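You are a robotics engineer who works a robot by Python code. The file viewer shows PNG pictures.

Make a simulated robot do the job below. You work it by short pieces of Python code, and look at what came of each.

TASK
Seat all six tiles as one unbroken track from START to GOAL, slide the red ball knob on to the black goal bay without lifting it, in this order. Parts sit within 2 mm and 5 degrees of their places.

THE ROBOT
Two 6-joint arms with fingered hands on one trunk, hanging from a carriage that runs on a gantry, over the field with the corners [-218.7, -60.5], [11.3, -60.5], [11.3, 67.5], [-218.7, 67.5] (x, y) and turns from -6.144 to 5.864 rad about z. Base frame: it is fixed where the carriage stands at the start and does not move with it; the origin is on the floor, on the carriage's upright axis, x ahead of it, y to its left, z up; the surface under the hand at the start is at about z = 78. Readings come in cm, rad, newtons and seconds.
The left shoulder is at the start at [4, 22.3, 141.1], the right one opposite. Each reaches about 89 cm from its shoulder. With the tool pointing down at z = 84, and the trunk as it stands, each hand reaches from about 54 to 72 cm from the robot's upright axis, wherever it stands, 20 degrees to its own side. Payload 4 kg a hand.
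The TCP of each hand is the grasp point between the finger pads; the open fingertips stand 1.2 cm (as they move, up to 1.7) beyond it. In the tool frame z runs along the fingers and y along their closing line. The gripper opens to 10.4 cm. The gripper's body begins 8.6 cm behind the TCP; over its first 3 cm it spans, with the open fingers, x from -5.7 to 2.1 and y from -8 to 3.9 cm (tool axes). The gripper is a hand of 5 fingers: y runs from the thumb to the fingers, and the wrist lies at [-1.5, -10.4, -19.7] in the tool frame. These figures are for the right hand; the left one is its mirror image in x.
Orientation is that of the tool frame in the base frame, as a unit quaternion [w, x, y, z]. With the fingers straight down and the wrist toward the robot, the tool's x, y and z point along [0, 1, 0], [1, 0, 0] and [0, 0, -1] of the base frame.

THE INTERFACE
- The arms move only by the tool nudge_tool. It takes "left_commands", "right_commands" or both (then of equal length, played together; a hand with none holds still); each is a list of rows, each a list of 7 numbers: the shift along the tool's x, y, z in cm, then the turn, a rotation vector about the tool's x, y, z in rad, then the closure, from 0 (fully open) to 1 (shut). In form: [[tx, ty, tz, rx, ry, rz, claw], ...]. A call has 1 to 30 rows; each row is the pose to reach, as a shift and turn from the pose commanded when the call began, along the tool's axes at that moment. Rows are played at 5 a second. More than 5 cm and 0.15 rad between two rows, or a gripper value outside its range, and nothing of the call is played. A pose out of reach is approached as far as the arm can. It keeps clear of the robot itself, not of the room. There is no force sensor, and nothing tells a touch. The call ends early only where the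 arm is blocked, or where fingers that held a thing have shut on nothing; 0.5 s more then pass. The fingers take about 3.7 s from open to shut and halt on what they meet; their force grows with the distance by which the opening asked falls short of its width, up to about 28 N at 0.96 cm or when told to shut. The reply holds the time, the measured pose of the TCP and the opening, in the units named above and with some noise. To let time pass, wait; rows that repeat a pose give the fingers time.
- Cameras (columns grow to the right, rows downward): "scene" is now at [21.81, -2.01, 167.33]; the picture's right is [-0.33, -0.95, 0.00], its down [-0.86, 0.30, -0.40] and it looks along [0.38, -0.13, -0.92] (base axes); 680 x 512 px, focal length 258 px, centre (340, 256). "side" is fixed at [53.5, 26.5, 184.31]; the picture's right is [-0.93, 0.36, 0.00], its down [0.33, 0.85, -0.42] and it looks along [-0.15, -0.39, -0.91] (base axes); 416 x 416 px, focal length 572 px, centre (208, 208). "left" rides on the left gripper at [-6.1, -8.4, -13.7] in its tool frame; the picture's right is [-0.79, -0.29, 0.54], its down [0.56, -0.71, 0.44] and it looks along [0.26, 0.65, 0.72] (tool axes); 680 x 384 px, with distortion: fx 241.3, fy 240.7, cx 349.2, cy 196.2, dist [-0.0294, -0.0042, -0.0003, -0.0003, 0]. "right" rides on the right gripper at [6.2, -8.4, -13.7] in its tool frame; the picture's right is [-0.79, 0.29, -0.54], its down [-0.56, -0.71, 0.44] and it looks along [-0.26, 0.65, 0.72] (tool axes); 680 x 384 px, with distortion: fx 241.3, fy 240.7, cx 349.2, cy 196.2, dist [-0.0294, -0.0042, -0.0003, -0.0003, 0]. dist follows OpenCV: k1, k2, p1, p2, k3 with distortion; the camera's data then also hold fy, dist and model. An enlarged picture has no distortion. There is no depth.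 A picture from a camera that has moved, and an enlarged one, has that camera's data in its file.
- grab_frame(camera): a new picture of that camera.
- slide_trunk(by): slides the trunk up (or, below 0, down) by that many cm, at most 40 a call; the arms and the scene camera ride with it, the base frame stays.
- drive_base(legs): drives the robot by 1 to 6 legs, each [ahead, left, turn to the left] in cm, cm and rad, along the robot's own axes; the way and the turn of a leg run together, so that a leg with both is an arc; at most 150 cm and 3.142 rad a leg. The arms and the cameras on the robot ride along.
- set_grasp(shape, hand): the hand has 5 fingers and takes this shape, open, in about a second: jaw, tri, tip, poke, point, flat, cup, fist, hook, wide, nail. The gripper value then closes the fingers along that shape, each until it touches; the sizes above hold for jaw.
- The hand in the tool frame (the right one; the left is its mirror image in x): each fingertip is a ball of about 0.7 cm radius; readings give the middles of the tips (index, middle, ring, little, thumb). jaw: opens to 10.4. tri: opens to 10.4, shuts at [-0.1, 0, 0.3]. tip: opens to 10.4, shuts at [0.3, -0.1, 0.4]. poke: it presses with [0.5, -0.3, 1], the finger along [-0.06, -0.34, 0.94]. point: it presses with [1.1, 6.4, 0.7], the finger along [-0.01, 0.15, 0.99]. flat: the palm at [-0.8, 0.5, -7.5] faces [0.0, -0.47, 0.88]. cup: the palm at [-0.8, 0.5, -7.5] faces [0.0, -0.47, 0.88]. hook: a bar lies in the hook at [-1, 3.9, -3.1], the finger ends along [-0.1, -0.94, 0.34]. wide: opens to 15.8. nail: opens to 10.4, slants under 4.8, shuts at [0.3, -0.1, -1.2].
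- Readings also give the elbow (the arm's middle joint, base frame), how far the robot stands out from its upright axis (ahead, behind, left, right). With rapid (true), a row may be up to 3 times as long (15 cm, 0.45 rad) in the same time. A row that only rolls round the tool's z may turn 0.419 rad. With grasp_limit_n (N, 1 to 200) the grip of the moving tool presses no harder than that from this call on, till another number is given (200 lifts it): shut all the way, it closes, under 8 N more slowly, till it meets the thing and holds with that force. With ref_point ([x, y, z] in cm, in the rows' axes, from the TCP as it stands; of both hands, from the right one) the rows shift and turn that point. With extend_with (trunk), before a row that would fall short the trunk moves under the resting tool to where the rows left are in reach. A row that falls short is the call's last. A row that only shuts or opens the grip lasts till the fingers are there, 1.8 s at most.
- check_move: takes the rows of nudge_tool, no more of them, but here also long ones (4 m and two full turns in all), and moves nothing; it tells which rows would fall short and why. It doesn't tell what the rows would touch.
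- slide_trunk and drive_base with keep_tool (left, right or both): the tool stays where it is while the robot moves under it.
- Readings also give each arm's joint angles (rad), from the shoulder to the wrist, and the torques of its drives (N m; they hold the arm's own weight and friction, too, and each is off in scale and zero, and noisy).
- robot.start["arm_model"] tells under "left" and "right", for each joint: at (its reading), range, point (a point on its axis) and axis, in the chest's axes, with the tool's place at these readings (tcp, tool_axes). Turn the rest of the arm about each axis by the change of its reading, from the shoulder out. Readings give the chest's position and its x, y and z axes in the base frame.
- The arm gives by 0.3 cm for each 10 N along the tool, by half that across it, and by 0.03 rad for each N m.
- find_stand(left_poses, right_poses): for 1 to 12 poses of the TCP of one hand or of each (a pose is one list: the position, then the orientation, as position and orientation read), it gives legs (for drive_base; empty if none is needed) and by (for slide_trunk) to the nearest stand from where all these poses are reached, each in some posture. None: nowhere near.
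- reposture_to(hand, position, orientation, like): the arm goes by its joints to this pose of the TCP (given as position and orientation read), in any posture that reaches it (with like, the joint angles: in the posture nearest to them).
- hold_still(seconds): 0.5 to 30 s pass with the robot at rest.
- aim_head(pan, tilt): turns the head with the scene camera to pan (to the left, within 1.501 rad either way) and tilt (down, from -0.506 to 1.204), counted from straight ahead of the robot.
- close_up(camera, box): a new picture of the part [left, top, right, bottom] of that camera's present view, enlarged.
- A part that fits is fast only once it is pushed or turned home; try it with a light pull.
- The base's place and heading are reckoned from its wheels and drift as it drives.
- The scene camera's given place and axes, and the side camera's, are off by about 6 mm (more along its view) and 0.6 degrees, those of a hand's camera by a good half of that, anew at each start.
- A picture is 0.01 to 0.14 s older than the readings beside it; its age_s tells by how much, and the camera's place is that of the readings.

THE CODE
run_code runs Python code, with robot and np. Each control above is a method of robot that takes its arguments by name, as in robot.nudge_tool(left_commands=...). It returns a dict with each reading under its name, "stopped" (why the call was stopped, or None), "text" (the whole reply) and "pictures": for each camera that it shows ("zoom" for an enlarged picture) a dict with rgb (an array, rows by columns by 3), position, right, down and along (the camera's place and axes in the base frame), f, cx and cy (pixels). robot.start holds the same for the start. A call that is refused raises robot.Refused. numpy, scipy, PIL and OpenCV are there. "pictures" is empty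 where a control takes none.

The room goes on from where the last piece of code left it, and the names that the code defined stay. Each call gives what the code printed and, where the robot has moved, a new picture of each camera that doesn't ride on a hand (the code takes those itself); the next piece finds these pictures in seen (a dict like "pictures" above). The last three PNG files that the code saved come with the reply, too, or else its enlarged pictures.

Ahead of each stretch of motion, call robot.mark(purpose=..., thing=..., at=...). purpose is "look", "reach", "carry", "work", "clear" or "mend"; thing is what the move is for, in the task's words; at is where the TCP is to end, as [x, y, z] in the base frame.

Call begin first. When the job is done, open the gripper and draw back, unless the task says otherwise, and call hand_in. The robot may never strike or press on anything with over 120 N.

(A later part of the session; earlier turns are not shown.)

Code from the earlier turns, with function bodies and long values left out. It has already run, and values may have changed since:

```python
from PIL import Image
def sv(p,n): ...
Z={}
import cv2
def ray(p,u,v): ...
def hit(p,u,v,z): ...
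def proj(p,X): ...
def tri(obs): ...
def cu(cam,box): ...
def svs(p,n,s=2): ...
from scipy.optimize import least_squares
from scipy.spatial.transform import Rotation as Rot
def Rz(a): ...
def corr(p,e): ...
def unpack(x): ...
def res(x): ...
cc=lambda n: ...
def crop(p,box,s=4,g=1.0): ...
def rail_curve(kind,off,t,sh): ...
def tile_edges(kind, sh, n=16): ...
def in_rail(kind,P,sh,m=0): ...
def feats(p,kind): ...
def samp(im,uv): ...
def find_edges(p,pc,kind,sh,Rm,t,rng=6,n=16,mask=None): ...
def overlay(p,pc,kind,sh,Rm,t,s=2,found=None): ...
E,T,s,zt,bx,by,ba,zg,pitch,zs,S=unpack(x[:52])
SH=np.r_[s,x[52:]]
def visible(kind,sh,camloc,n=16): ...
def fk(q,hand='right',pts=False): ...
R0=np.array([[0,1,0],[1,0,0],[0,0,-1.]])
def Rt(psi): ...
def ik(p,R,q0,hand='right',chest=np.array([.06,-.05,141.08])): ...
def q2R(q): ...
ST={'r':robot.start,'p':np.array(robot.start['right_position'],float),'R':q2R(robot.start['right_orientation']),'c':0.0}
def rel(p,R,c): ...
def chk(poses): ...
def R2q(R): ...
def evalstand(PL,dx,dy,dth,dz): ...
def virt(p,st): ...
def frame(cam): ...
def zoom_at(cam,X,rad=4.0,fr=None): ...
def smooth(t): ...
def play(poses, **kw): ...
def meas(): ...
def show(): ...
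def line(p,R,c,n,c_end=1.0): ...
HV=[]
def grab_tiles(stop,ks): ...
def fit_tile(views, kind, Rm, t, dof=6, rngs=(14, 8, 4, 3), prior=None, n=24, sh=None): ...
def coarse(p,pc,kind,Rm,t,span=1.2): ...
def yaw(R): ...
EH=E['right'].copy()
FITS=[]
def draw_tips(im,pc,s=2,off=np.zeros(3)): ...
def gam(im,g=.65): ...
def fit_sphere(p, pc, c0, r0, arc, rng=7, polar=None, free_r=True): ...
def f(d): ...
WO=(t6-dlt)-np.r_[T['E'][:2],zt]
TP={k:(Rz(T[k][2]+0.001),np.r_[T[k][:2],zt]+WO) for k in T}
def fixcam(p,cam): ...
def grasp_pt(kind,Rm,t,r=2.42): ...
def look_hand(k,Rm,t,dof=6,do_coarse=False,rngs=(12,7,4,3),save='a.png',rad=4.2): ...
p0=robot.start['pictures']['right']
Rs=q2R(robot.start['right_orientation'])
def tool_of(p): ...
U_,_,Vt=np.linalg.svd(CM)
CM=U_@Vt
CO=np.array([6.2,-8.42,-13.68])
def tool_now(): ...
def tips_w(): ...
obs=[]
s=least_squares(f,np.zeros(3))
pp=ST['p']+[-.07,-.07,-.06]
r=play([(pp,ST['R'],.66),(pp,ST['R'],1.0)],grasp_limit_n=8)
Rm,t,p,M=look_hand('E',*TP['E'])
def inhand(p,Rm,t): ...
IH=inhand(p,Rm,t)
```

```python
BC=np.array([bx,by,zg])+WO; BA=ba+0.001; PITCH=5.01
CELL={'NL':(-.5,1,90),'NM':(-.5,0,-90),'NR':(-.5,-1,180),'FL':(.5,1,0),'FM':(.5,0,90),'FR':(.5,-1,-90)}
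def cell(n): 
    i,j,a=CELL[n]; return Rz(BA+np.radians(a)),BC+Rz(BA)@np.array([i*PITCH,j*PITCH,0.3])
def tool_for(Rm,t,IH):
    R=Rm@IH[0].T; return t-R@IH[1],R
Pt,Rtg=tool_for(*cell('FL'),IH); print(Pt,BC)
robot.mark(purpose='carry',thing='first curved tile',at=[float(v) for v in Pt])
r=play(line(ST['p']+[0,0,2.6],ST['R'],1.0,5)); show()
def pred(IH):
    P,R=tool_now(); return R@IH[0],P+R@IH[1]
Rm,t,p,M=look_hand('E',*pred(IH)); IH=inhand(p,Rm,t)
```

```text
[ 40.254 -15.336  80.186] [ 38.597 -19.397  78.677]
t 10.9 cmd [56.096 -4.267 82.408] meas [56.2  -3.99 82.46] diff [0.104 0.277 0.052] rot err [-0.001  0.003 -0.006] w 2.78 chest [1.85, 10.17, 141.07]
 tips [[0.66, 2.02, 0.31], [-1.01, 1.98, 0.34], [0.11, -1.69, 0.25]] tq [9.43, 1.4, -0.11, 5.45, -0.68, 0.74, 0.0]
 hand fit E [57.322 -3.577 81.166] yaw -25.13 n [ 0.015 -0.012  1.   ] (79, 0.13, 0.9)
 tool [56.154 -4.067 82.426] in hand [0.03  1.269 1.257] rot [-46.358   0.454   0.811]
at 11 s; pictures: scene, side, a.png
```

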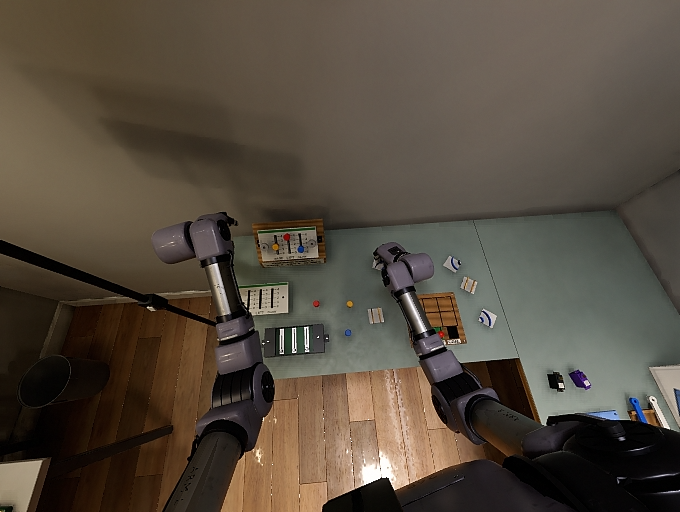

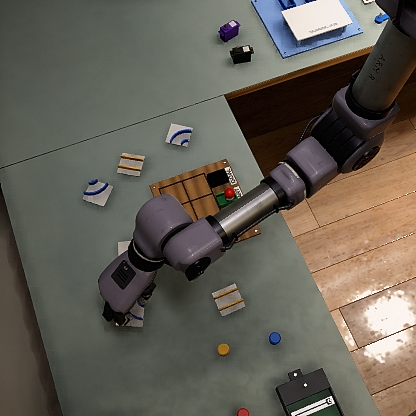

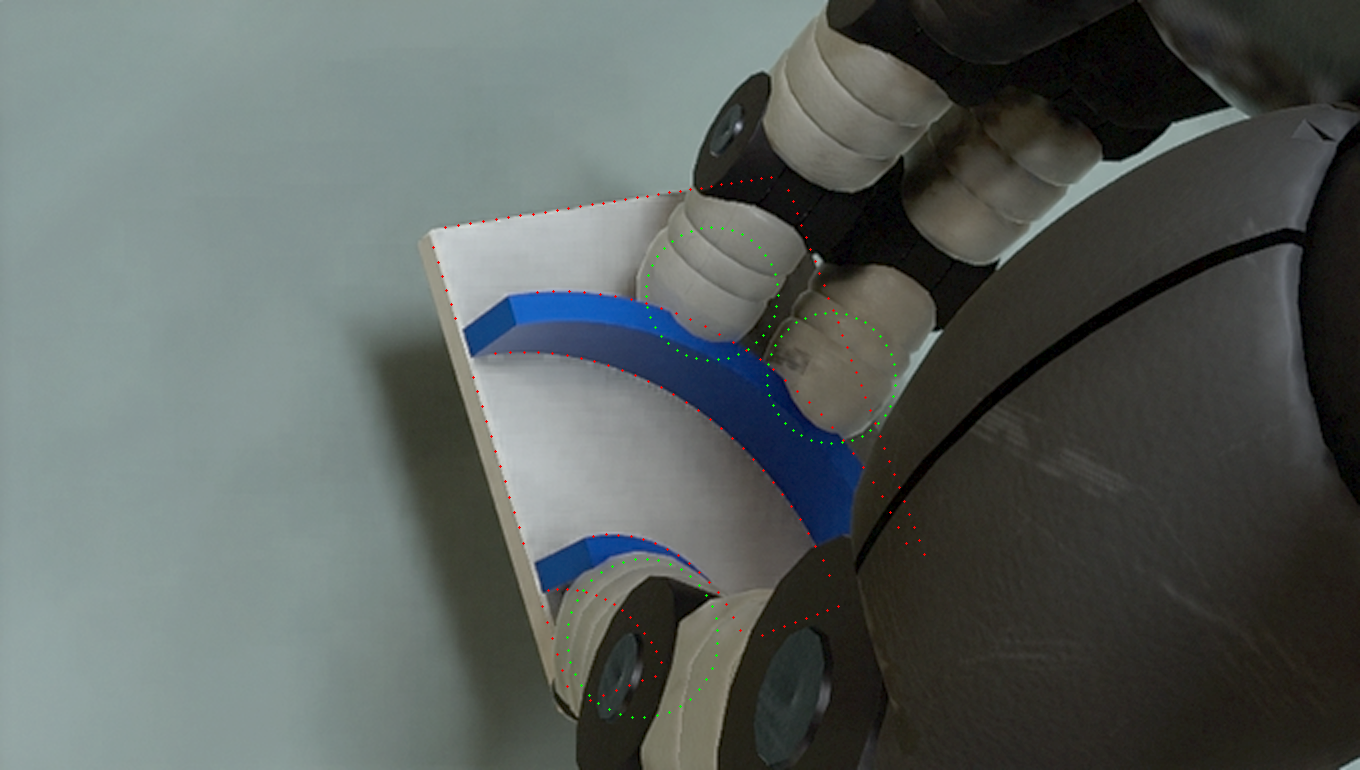

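```python
GS=np.array([5.01,0.3,0.25])  # pitch, rib width, rib height
def grid_edges(gs,n=8):
    pt,w,h=gs;Ps=[];Ts=[];Ns=[];Ty=[]
    t=np.linspace(-.42,.42,n)*pt
    segs=[(np.array([i*pt,j*pt,0.]),np.array([0,1.,0])) for i in (-1,0,1) for j in (-1,0,1)]+[(np.array([i*pt,j*pt,0.]),np.array([1.,0,0])) for i in (-.5,.5) for j in (-1.5,-.5,.5,1.5)]
    for c,d in segs:
        for sg in (1,-1):
            N=np.cross(d,[0,0,1.])*sg
            if c[0]<-.9*pt and N[0]<-.5 and c[1]<1: continue
            for ty,z in ((1,0),(2,-h)):
                Ps.append(c+t[:,None]*d+N*w/2+[0,0,z]);Ts.append(np.tile(d,(n,1)));Ns.append(np.tile(N,(n,1)));Ty+=[ty]*n
    return np.vstack(Ps),np.vstack(Ts),np.vstack(Ns),np.array(Ty)
def blocked(W,cam,tiles,m=.12):
    d=cam-W;d/=np.linalg.norm(d,axis=1)[:,None];tt=np.linspace(0,7,100)
    Q=W[:,None]+d[:,None]*tt[None,:,None];occ=np.zeros(len(W),bool)
    for kind,Rm,t in tiles:
        L=(Q-t)@Rm
        occ|=(in_rail(kind,L,SH,m)|((np.abs(L[...,0])<2.45+m)&(np.abs(L[...,1])<2.45+m)&(L[...,2]<m)&(L[...,2]>-.4))).any(1)
    return occ
def find_grid(p,pc,gs,Rm,t,rng,tiles=()):
    P,Tn,N,Ty=grid_edges(gs);W=P@Rm.T+t;d=pc['position']-W;d/=np.linalg.norm(d,axis=1)[:,None]
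    f_=(d*(N@Rm.T)).sum(1);vis=np.where(Ty==1,f_<0,f_>0)&~blocked(W,pc['position'],tiles)&((W-pc['position'])@pc['along']>1)
    uv=proj(pc,W); tg=proj(pc,W+0.01*Tn@Rm.T)-uv; tg/=np.linalg.norm(tg,axis=1)[:,None]
    nn=np.stack([-tg[:,1],tg[:,0]],-1); o=proj(pc,W+0.01*N@Rm.T)-uv; nn*=np.sign((o*nn).sum(1))[:,None]
    H,Wd=p['rgb'].shape[:2]
    vis&=(uv[:,0]>rng+3)&(uv[:,0]<Wd-rng-4)&(uv[:,1]>rng+3)&(uv[:,1]<H-rng-4)
    if '_g' not in p: p['_g']=cv2.GaussianBlur(p['rgb'].astype(np.float32),(0,0),.7)
    im=p['_g'];L=im[...,0]-.5*im[...,2];C=(im[...,0]-im[...,2])/(im[...,0]+im[...,2]+10);ss=np.arange(-rng,rng+.01,.25)
    idx=[];pts=[]
    for i in np.where(vis)[0]:
        ln=uv[i]+ss[:,None]*nn[i];g=samp(L,ln+.75*nn[i])-samp(L,ln-.75*nn[i]);j=np.argmax(g)
        if j==0 or j==len(ss)-1 or g[j]<5: continue
        q=ln[j]+nn[i]*.25*0.5*(g[j-1]-g[j+1])/(g[j-1]-2*g[j]+g[j+1]-1e-9)
        if samp(C,(q+4*nn[i])[None])[0]<.22 or samp(L,(q-2.5*nn[i])[None])[0]>55: continue
        idx.append(i);pts.append(q)
    idx=np.array(idx,int);return idx,np.array(pts).reshape(-1,2),nn[idx]
# rib sizes from the first pictures
vs=[(Z[n],cc(n)) for n in ('r0_corner','r0_corner2','r0_knob','scene_board','side_board')]
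z=np.r_[bx,by,zg,ba,GS]
for rng in (5,3,2):
    M=[(pc,*find_grid(p,pc,z[4:],Rz(z[3]),z[:3],rng)) for p,pc in vs]
    s=least_squares(lambda z:np.concatenate([((proj(pc,grid_edges(z[4:])[0][i]@Rz(z[3]).T+z[:3])-pts)*nn).sum(1) for pc,i,pts,nn in M]),z,loss='soft_l1',f_scale=.5);z=s.x
    print(z,len(s.fun),np.median(np.abs(s.fun)))
GS=z[4:].copy();PITCH=GS[0];BC=z[:3]+WO;BA=z[3]+.001; B0=z[:4].copy()
Pt,Rtg=tool_for(*cell('FL'),IH)
ps=line(Pt+[0,0,1.3],Rtg,1.0,11)
ps=[(p_+[0,0,1.3*np.sin(np.pi*(i+1)/11)],R_,c_) for i,(p_,R_,c_) in enumerate(ps)]
r=play(ps); show()
Rm,t,p,M=look_hand('E',*pred(IH)); IH=inhand(p,Rm,t)
svs(frame('right'),'b.png')
```

```text
[ 38.735 -19.535  78.315  -0.008   5.022   0.237   0.272] 674 0.14901221222474004
[ 38.733 -19.532  78.306  -0.008   5.022   0.241   0.243] 705 0.15190844246379784
[ 38.733 -19.532  78.306  -0.008   5.022   0.241   0.242] 706 0.15198682398858737
STOPPED stopped in row 8 (right hand): the held thing left the tool; the commanded pose is now the measured one time_s: 12.7
left_position: [59.45, 42.18, 101.63]
left_orientation: [-0.001, 0.709, 0.705, 0.0]
left_width: 10.39
left_shape: jaw
left_fingertips: [[-1.17, 5.76, 0.33], [1.0, 5.93, 0.4], [3.06, 5.9, 0.0], [5.46, 5.52, -1.79], [0.08, -5.91, 0.22]]
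left_joint angles: [0.525, -0.173, 0.0, 1.431, -0.026, -1.328, -0.213]
left_joint torques: [16.73, -1.58, -0.25, 7.14, -0.66, 0.88, -0.11]
left_elbow: [
t 12.7 cmd [ 40.285 -15.294  81.724] meas [ 44.38 -12.34  83.11] diff [4.095 2.954 1.386] rot err [ 0.003  0.001 -0.107] w 0.99 chest [1.84, 10.15, 141.07]
 tips [[0.78, 1.41, 0.36], [-1.03, 1.15, 0.41], [-0.04, -1.3, 0.33]] tq [3.72, 4.13, -0.09, 4.98, -0.57, 0.84, -0.03]
 hand fit E [ 43.878 -12.723  84.066] yaw 14.12 n [ 0.284 -0.232  0.93 ] (21, 0.26, 0.81)
 tool [ 44.443 -12.456  83.12 ] in hand [ 0.149 -0.598 -0.952] rot [-28.698   4.394  21.675]
at 13 s; pictures: scene, side, a.png, b.png
```

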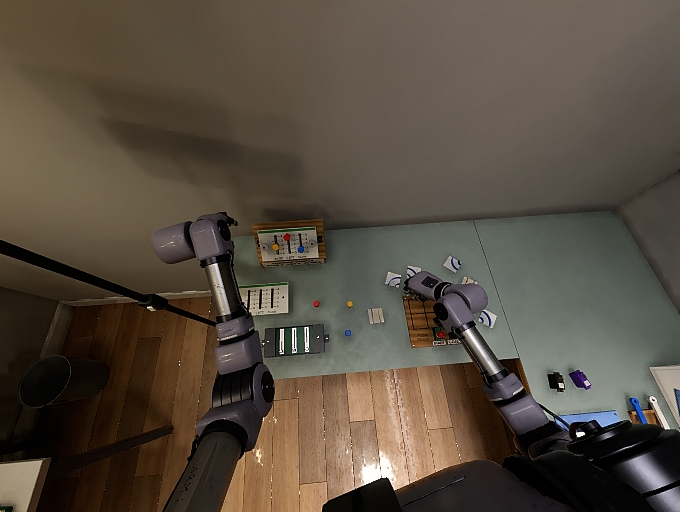

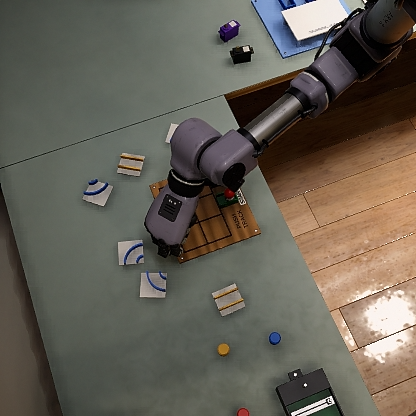

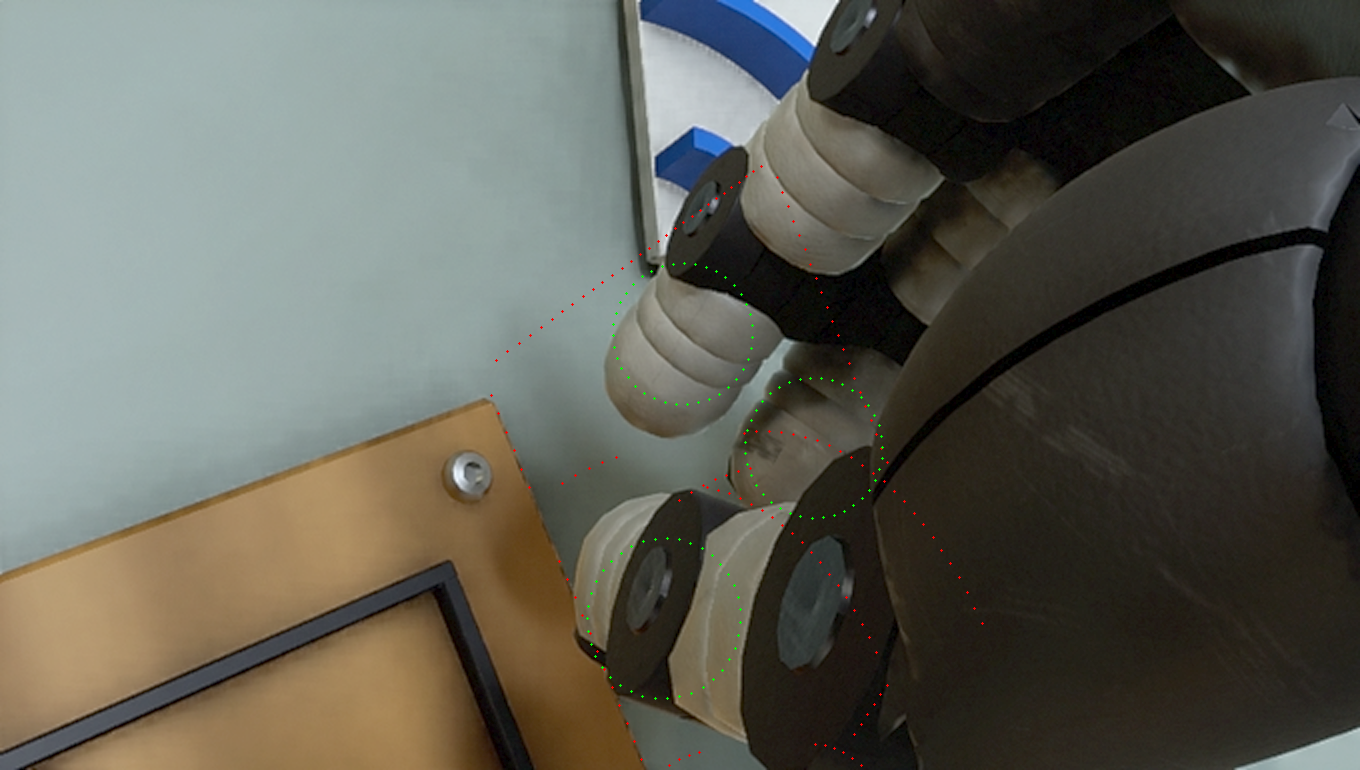

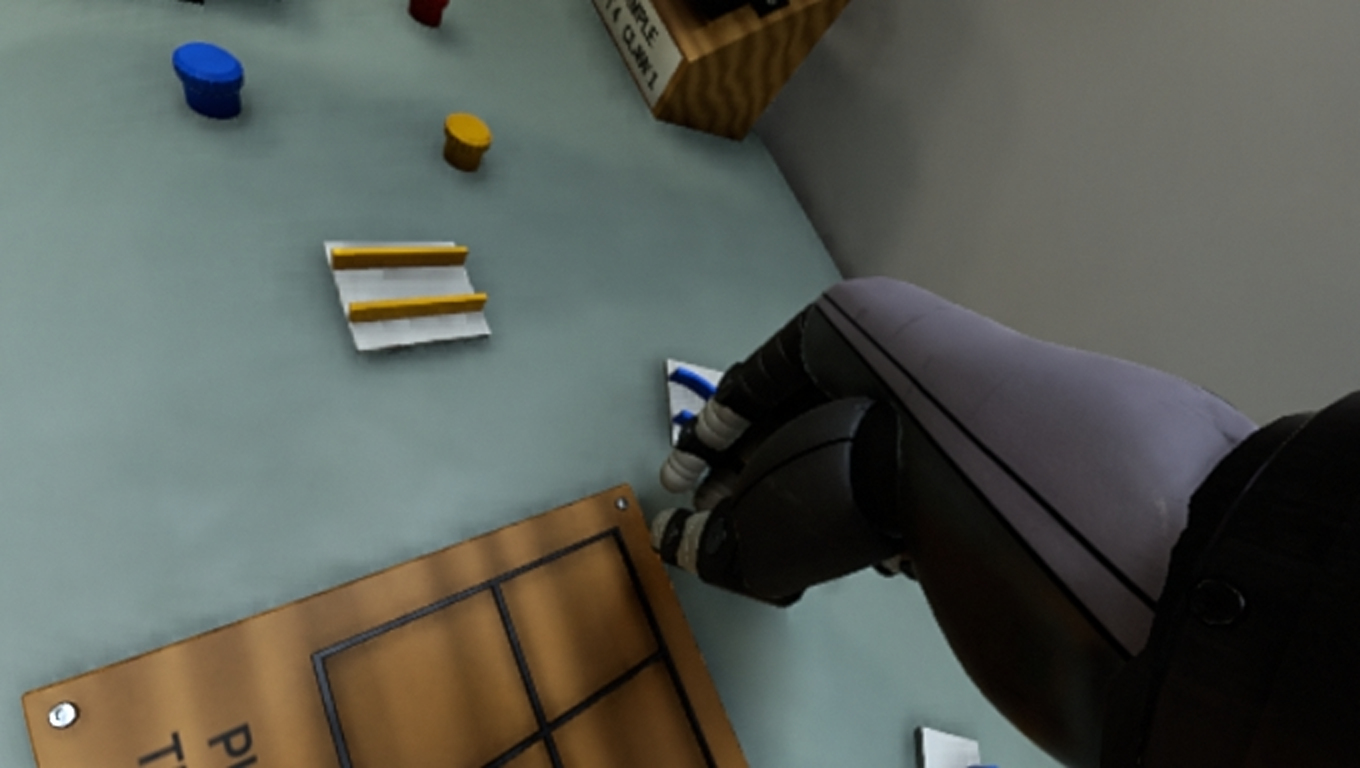

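```python
def sync():
    P,R=tool_now();P2,R2=meas(); ST['p']=(P+P2)/2; ST['R']=R2
    r=robot.check_move(right_commands=[[0,0,0,0,0,0,float(ST['c'])]]); print(r['text'])
sync()
def cap(p,U,V,xpl):
    pc=corr(p,EH);P,R=tool_of(p);o=R.T@(pc['position']-P);d=R.T@ray(pc,U/2,V/2);return o+d*(xpl-o[0])/d[0]
print('free: index DIP',cap(FITS[4][2],741,45,1.7),'thumb IP',cap(FITS[4][2],587,735,1.0))
p1=cu('side',[118,250,188,320]);pc1=fixcam(p1,'side')
t=hit(pc1,208,208,78.66); p2=zoom_at('scene',t,5);pc2=fixcam(p2,'scene')
Rm=Rz(np.radians(-21)); t=coarse(p1,pc1,'c',Rm,t)
Rm,t,M,q=fit_tile([(p1,pc1),(p2,pc2)],'c',Rm,t,3,(10,6,3)); Rm,t,M,q=fit_tile([(p1,pc1),(p2,pc2)],'c',Rm,t,6,(3,3));print(t,yaw(Rm),Rm[:,2],q)
TP['E']=(Rz(np.radians(yaw(Rm))),t)
Image.fromarray(overlay(p1,pc1,'c',SH,Rm,t)).save('a.png')
def fit_grid(views,Rm,t,dof=4,rngs=(10,5,3),tiles=(),seated=()):
    sel={6:[0,1,2,3,4,5],4:[0,1,2,5],3:[0,1,5]}[dof];P=grid_edges(GS)[0];t=np.array(t,float)
    for rng in rngs:
        M=[(pc,*find_grid(p,pc,GS,Rm,t,rng,tiles)) for p,pc in views]
        def f(z):
            d=np.zeros(6);d[sel]=z;R2=Rot.from_rotvec(d[3:]).as_matrix()@Rm
            return np.concatenate([((proj(pc,P[i]@R2.T+t+d[:3])-pts)*nn).sum(1) for pc,i,pts,nn in M if len(i)])
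        s=least_squares(f,np.zeros(len(sel)),loss='soft_l1',f_scale=max(.4,rng/8));s=least_squares(f,s.x,loss='cauchy',f_scale=max(.4,rng/8))
        d=np.zeros(6);d[sel]=s.x;Rm=Rot.from_rotvec(d[3:]).as_matrix()@Rm;t=t+d[:3]
    return Rm,t,M,(len(s.fun),round(float(np.median(np.abs(s.fun))),2),round(float(np.mean(np.abs(s.fun)<1)),2))
p=cu('right',[140,250,380,384]);pc=corr(p,EH)
Rg,tg_,M,q=fit_grid([(p,pc)],Rz(BA),BC,4,(14,8,4));Rg,tg_,M,q=fit_grid([(p,pc)],Rg,tg_,6,(3,3));print(tg_,BC,yaw(Rg),np.degrees(BA),Rg[:,2],q)
p=zoom_at('right',TP['F'][1],4); Image.fromarray(gam(cv2.resize(p['rgb'],None,fx=2,fy=2,interpolation=cv2.INTER_CUBIC))).save('b.png')
print(fit_tile([(p,corr(p,EH))],'s',*TP['F'],6)[1],TP['F'][1])
```

```text
every row is in reach
right fingertips at the last pose, as now bent (base frame): [[44.8, -11.3, 82.7], [45.7, -12.6, 82.8], [45.4, -14.8, 88.7], [46.2, -16.2, 89.4], [43.6, -13.0, 82.8]]
free: index DIP [ 1.7    3.667 -1.004] thumb IP [ 1.    -3.742 -1.711]
[51.615 -7.921 78.664] -22.705991432623144 [ 0.003 -0.005  1.   ] (257, 0.24, 0.96)
[ 38.689 -19.503  78.795] [ 38.62  -19.371  78.877] -0.42131819702553414 -0.3939961135737443 [0.003 0.001 1.   ] (117, 0.12, 1.0)
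[39.332  0.09  78.574] [39.276  0.231 78.668]
at 13 s; pictures: scene, side, a.png, b.png
```

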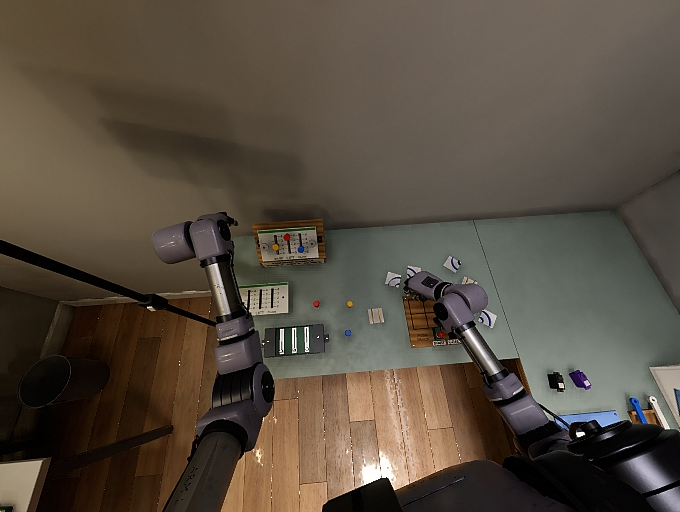

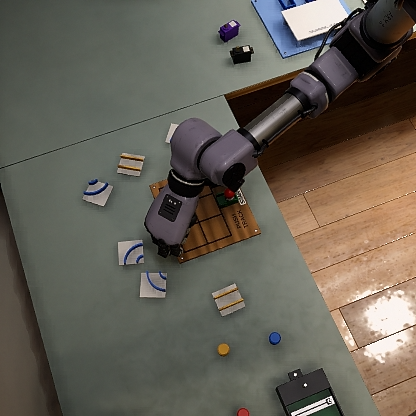

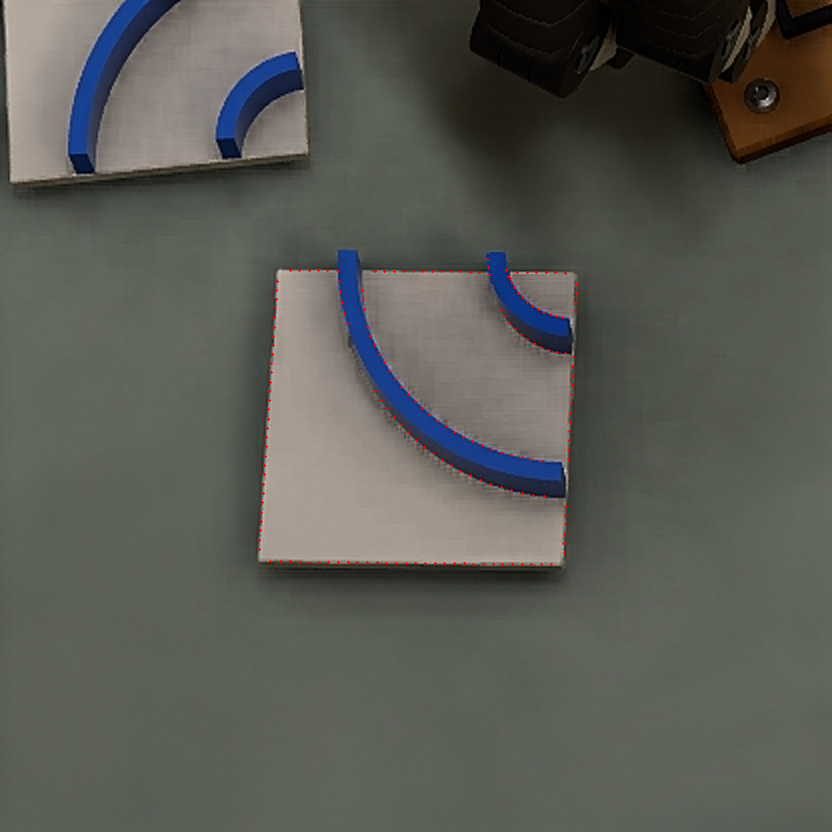

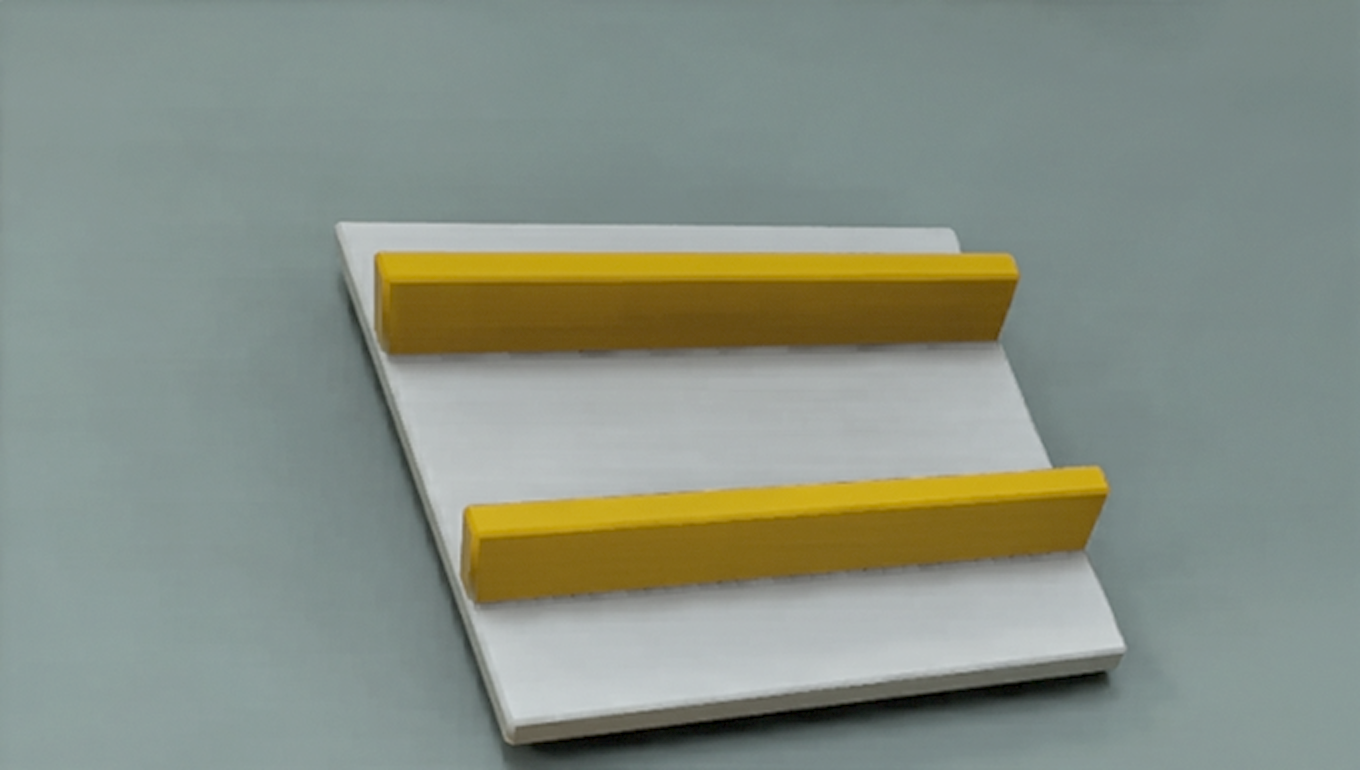

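```python
def arc_path(p,R,c,n,ztop,h=(0.1,0.85),up=0.35,dn=0.62,cwin=(0,.7)):
    p=np.array(p,float);p0=ST['p'];rv=Rot.from_matrix(R@ST['R'].T).as_rotvec();out=[]
    cl=lambda x:min(1,max(0,x))
    for i in range(1,n+1):
        u=i/n;s=smooth(cl((u-h[0])/(h[1]-h[0])))
        z=p0[2]+(ztop-p0[2])*smooth(cl(u/up))+(p[2]-ztop)*smooth(cl((u-dn)/(1-dn)))
        out.append((np.r_[(p0+(p-p0)*s)[:2],z],Rot.from_rotvec(rv*s).as_matrix()@ST['R'],ST['c']+(c-ST['c'])*cl((u-cwin[0])/(cwin[1]-cwin[0]))))
    return out
g=grasp_pt('c',*TP['E'],r=2.5)
robot.mark(purpose='mend',thing='dropped curved tile',at=[float(v) for v in g])
r=play(arc_path(g+[-.08,-.1,.15],Rt(yaw(TP['E'][0])+45),0.62,12,83.1,h=(0,.75),dn=.5,cwin=(0,.55))); show()
Rm,t,p,M=look_hand('E',*TP['E'],do_coarse=True); IH=inhand(p,Rm,t)
```

```text
t 15.6 cmd [50.577 -8.414 79.964] meas [50.6  -8.35 79.99] diff [0.023 0.064 0.026] rot err [-0.001  0.006  0.001] w 3.76 chest [1.86, 10.17, 141.07]
 tips [[0.8, 2.72, 0.39], [-0.99, 2.62, 0.37], [0.1, -2.64, 0.36]] tq [6.11, 2.43, -0.08, 4.97, -0.67, 0.89, -0.05]
 hand fit E [51.695 -7.961 78.596] yaw -22.69 n [-0.004  0.005  1.   ] (98, 0.15, 0.96)
 tool [50.619 -8.384 80.008] in hand [-0.022  1.158  1.41 ] rot [-45.051  -0.207  -0.506]
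at 16 s; pictures: scene, side, a.png
```

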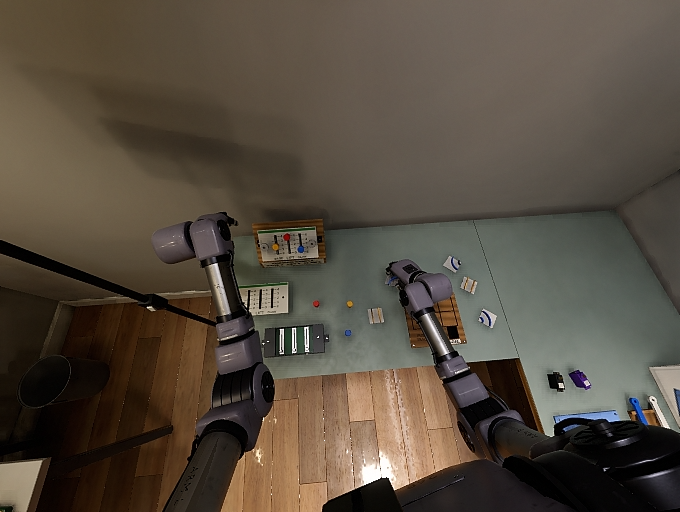

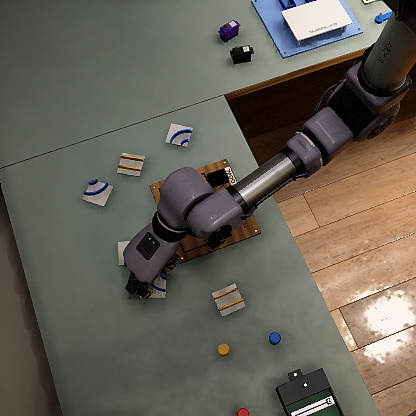

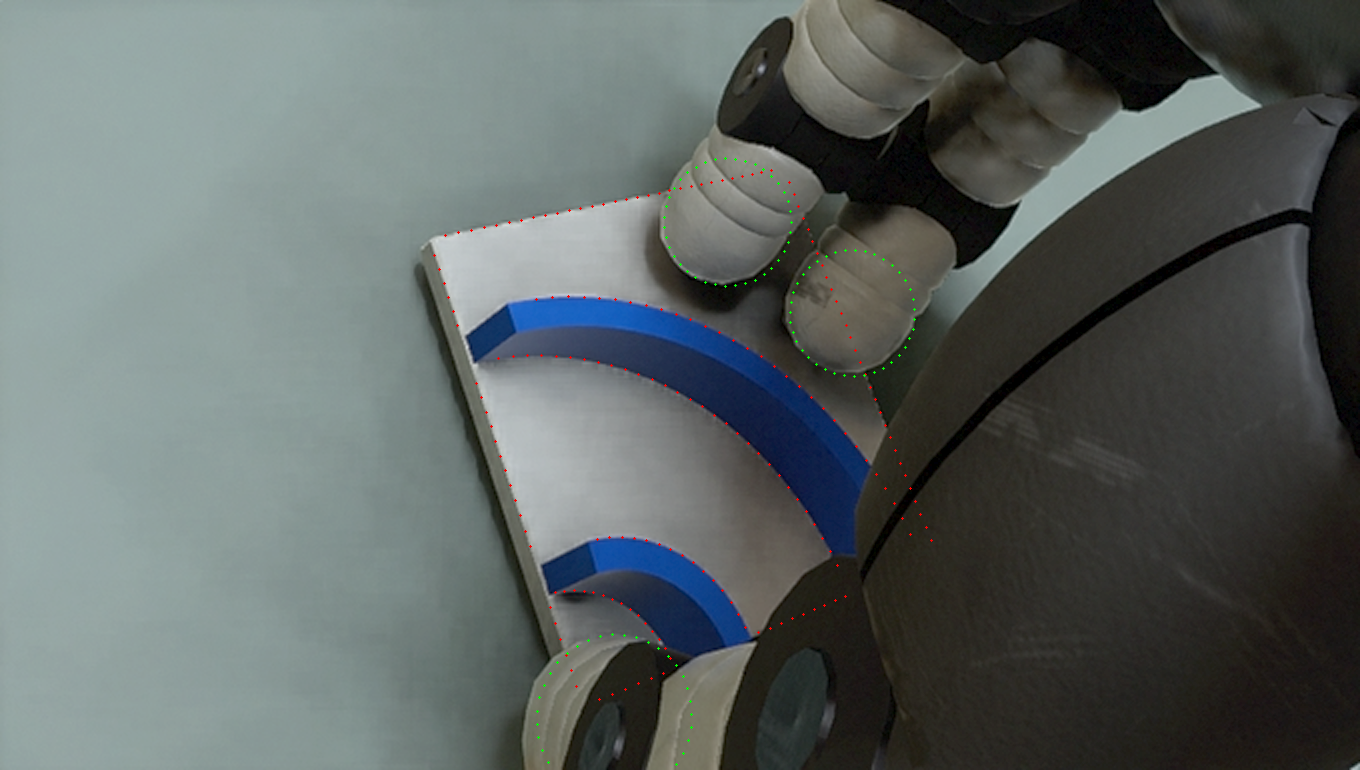

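```python
p0=ST['p'].copy()
r=play([(p0+[0,0,-.25],ST['R'],.67),(p0+[0,0,-.5],ST['R'],.67),(p0+[0,0,-.5],ST['R'],.67),(p0+[0,0,-.5],ST['R'],1.0)],grasp_limit_n=4); show()
Rm,t,p,M=look_hand('E',Rm,t); IH=inhand(p,Rm,t)
```

```text
t 17.8 cmd [50.577 -8.414 79.464] meas [50.73 -8.26 79.98] diff [0.153 0.154 0.516] rot err [ 0.004 -0.005 -0.   ] w 2.2 chest [1.89, 10.16, 141.07]
 tips [[0.73, 1.48, 0.47], [-1.0, 1.57, 0.46], [-0.04, -2.5, 0.31]] tq [3.89, 2.36, -0.05, 2.76, -0.38, 0.08, -0.14]
 hand fit E [51.468 -8.058 78.62 ] yaw -23.46 n [-0.002  0.006  1.   ] (76, 0.11, 0.99)
 tool [50.789 -8.336 79.846] in hand [-0.007  0.73   1.228] rot [-45.815   0.181  -0.614]
at 18 s; pictures: scene, side, a.png
```

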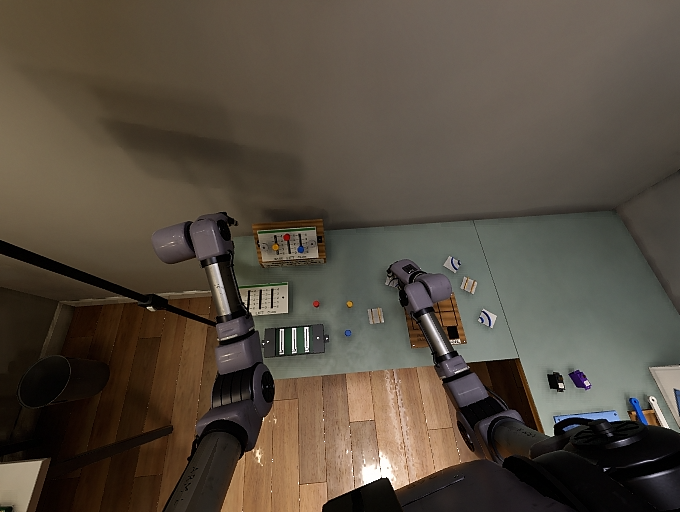

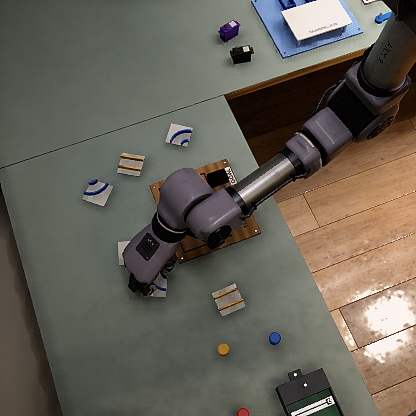

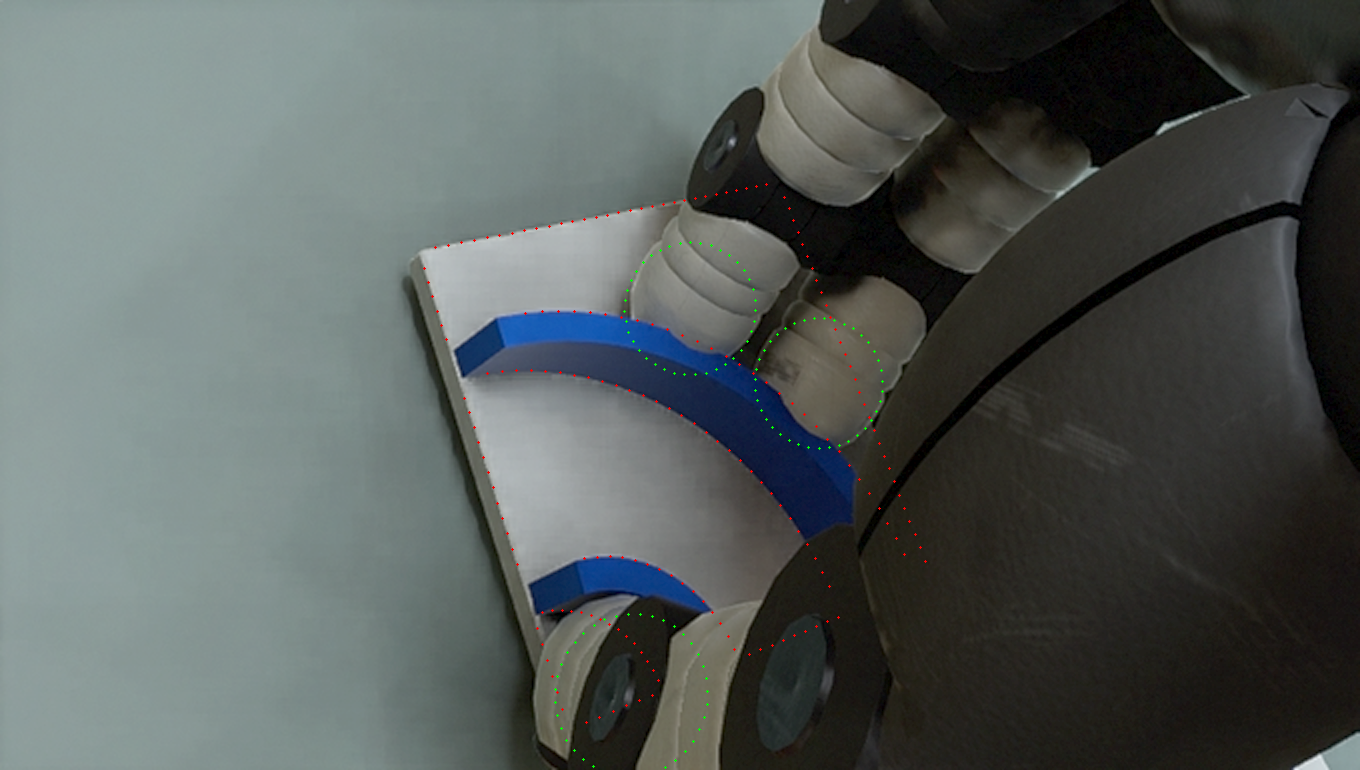

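```python
def contacts(kind,IH):
    ft=np.array(ST['r']['right_fingertips'])[[0,1,4]];L=(ft-IH[1])@IH[0]
    o=np.abs(L[:,1]) if kind=='s' else np.abs(np.hypot(L[:,0]+2.5,L[:,1]+2.5)-2.5)
    print(' tip heights',L[:,2],'dist to rail',o-1.35)
contacts('c',IH)
p0=ST['p'].copy()
r=play([(p0+[0,0,.2],ST['R'],1.0)]*3,grasp_limit_n=5.5); show()
Rm,t,p,M=look_hand('E',Rm,t); IH=inhand(p,Rm,t);contacts('c',IH)
p=zoom_at('side',t,5);pc=fixcam(p,'side')
Image.fromarray(gam(cv2.resize(p['rgb'],None,fx=2,fy=2,interpolation=cv2.INTER_CUBIC))).save('b.png')
```

```text
tip heights [0.768 0.76  0.907] dist to rail [0.486 0.647 0.834]
t 18.5 cmd [50.577 -8.414 79.664] meas [50.65 -8.48 79.88] diff [ 0.073 -0.066  0.216] rot err [ 0.004 -0.001 -0.   ] w 1.98 chest [1.88, 10.17, 141.06]
 tips [[0.73, 1.48, 0.47], [-1.0, 1.57, 0.46], [-0.04, -2.27, 0.35]] tq [4.57, 2.41, -0.11, 3.7, -0.72, 0.23, -0.08]
 hand fit E [51.279 -8.059 78.73 ] yaw -23.89 n [-0.001  0.007  1.   ] (76, 0.13, 0.97)
 tool [50.586 -8.349 80.022] in hand [0.002 0.753 1.291] rot [-46.281   0.011  -0.562]
 tip heights [0.828 0.821 0.94 ] dist to rail [0.46  0.636 0.622]
at 19 s; pictures: scene, side, a.png, b.png
```

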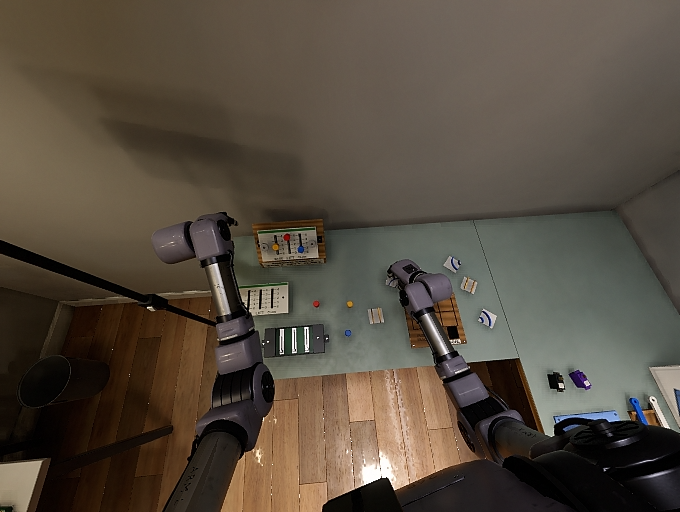

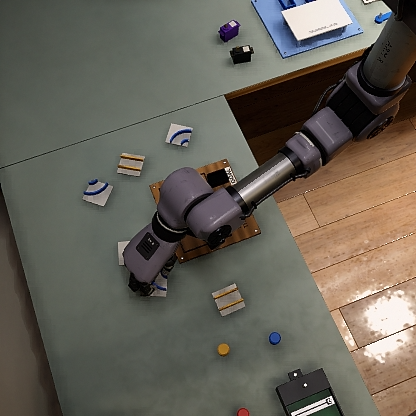

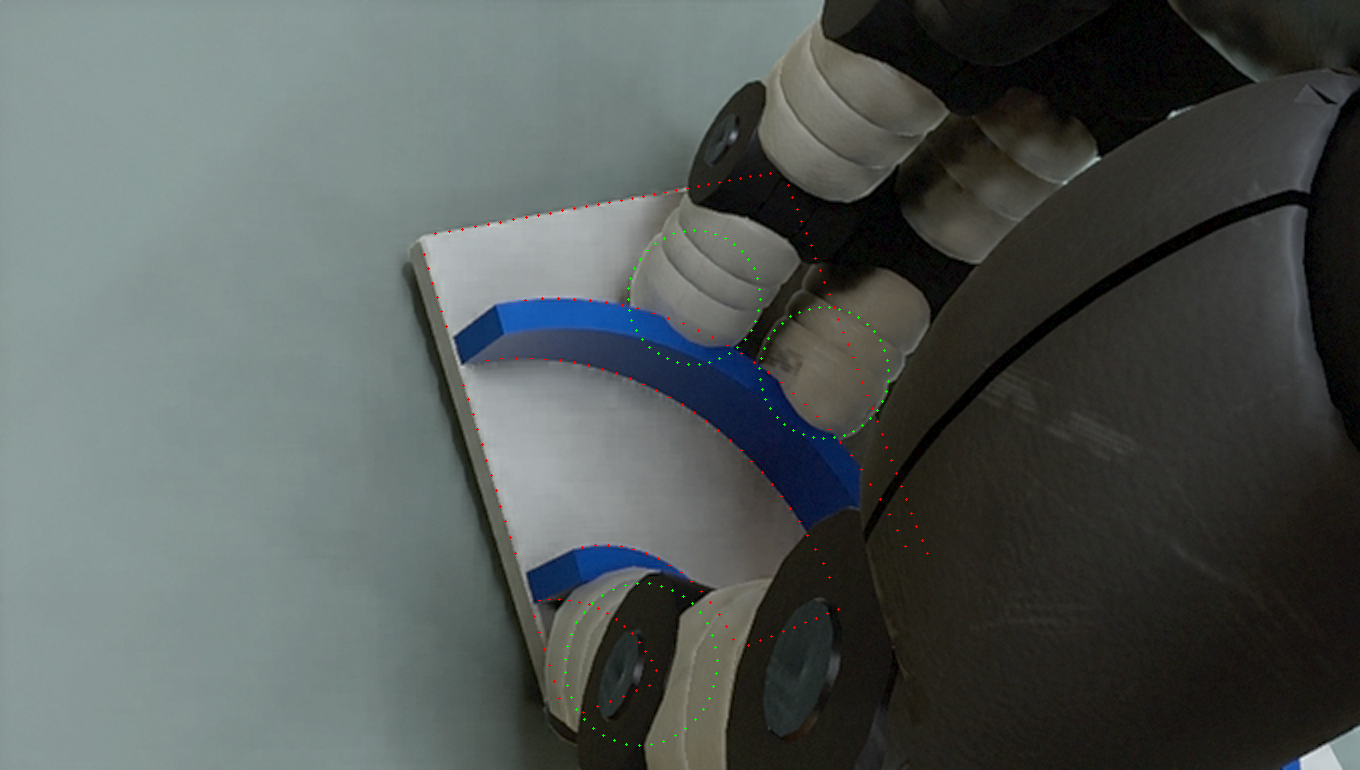

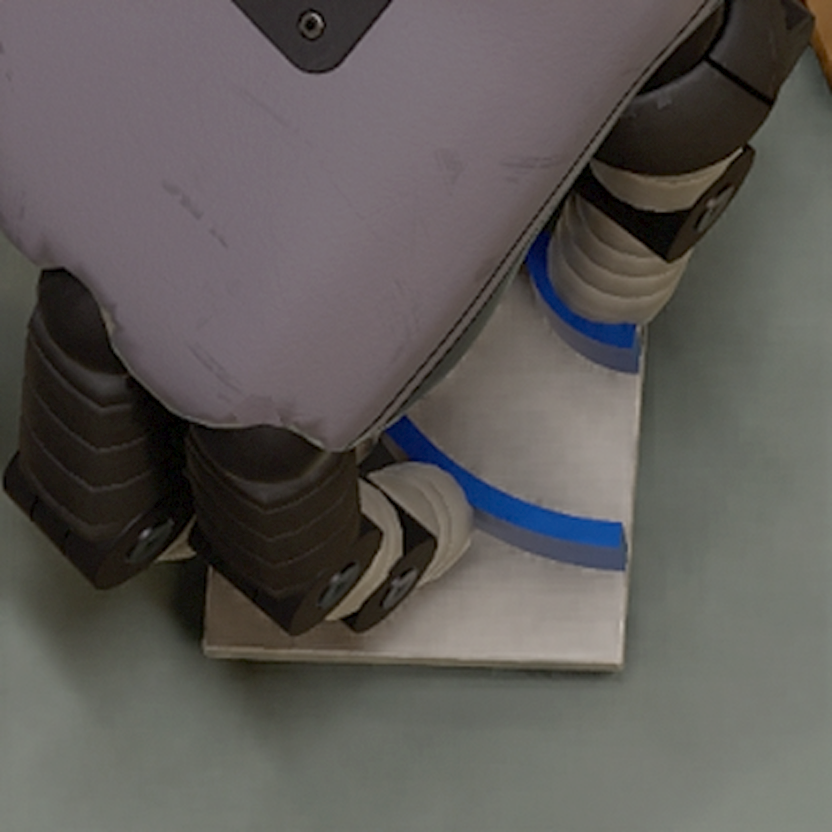

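```python
Pt,Rtg=tool_for(*cell('FL'),IH)
robot.mark(purpose='carry',thing='first curved tile',at=[float(v) for v in Pt])
r=play(line(ST['p']+[0,0,2.3],ST['R'],1.0,4),grasp_limit_n=4); show()
Rm,t,p,M=look_hand('E',*pred(IH)); IH=inhand(p,Rm,t);contacts('c',IH)
```

```text
t 19.8 cmd [50.577 -8.414 81.964] meas [50.6  -8.36 82.03] diff [0.023 0.054 0.066] rot err [-0.001  0.006 -0.   ] w 1.87 chest [1.85, 10.17, 141.07]
 tips [[0.73, 1.48, 0.47], [-1.04, 1.44, 0.34], [-0.04, -2.27, 0.35]] tq [6.79, 2.78, -0.08, 5.42, -0.61, 0.73, 0.04]
 hand fit E [51.157 -8.023 80.617] yaw -24.63 n [-0.005  0.004  1.   ] (69, 0.1, 0.97)
 tool [50.503 -8.287 81.925] in hand [-0.009  0.709  1.306] rot [-47.038  -0.334  -0.523]
 tip heights [0.838 0.952 0.973] dist to rail [0.502 0.576 0.566]
at 20 s; pictures: scene, side, a.png
```

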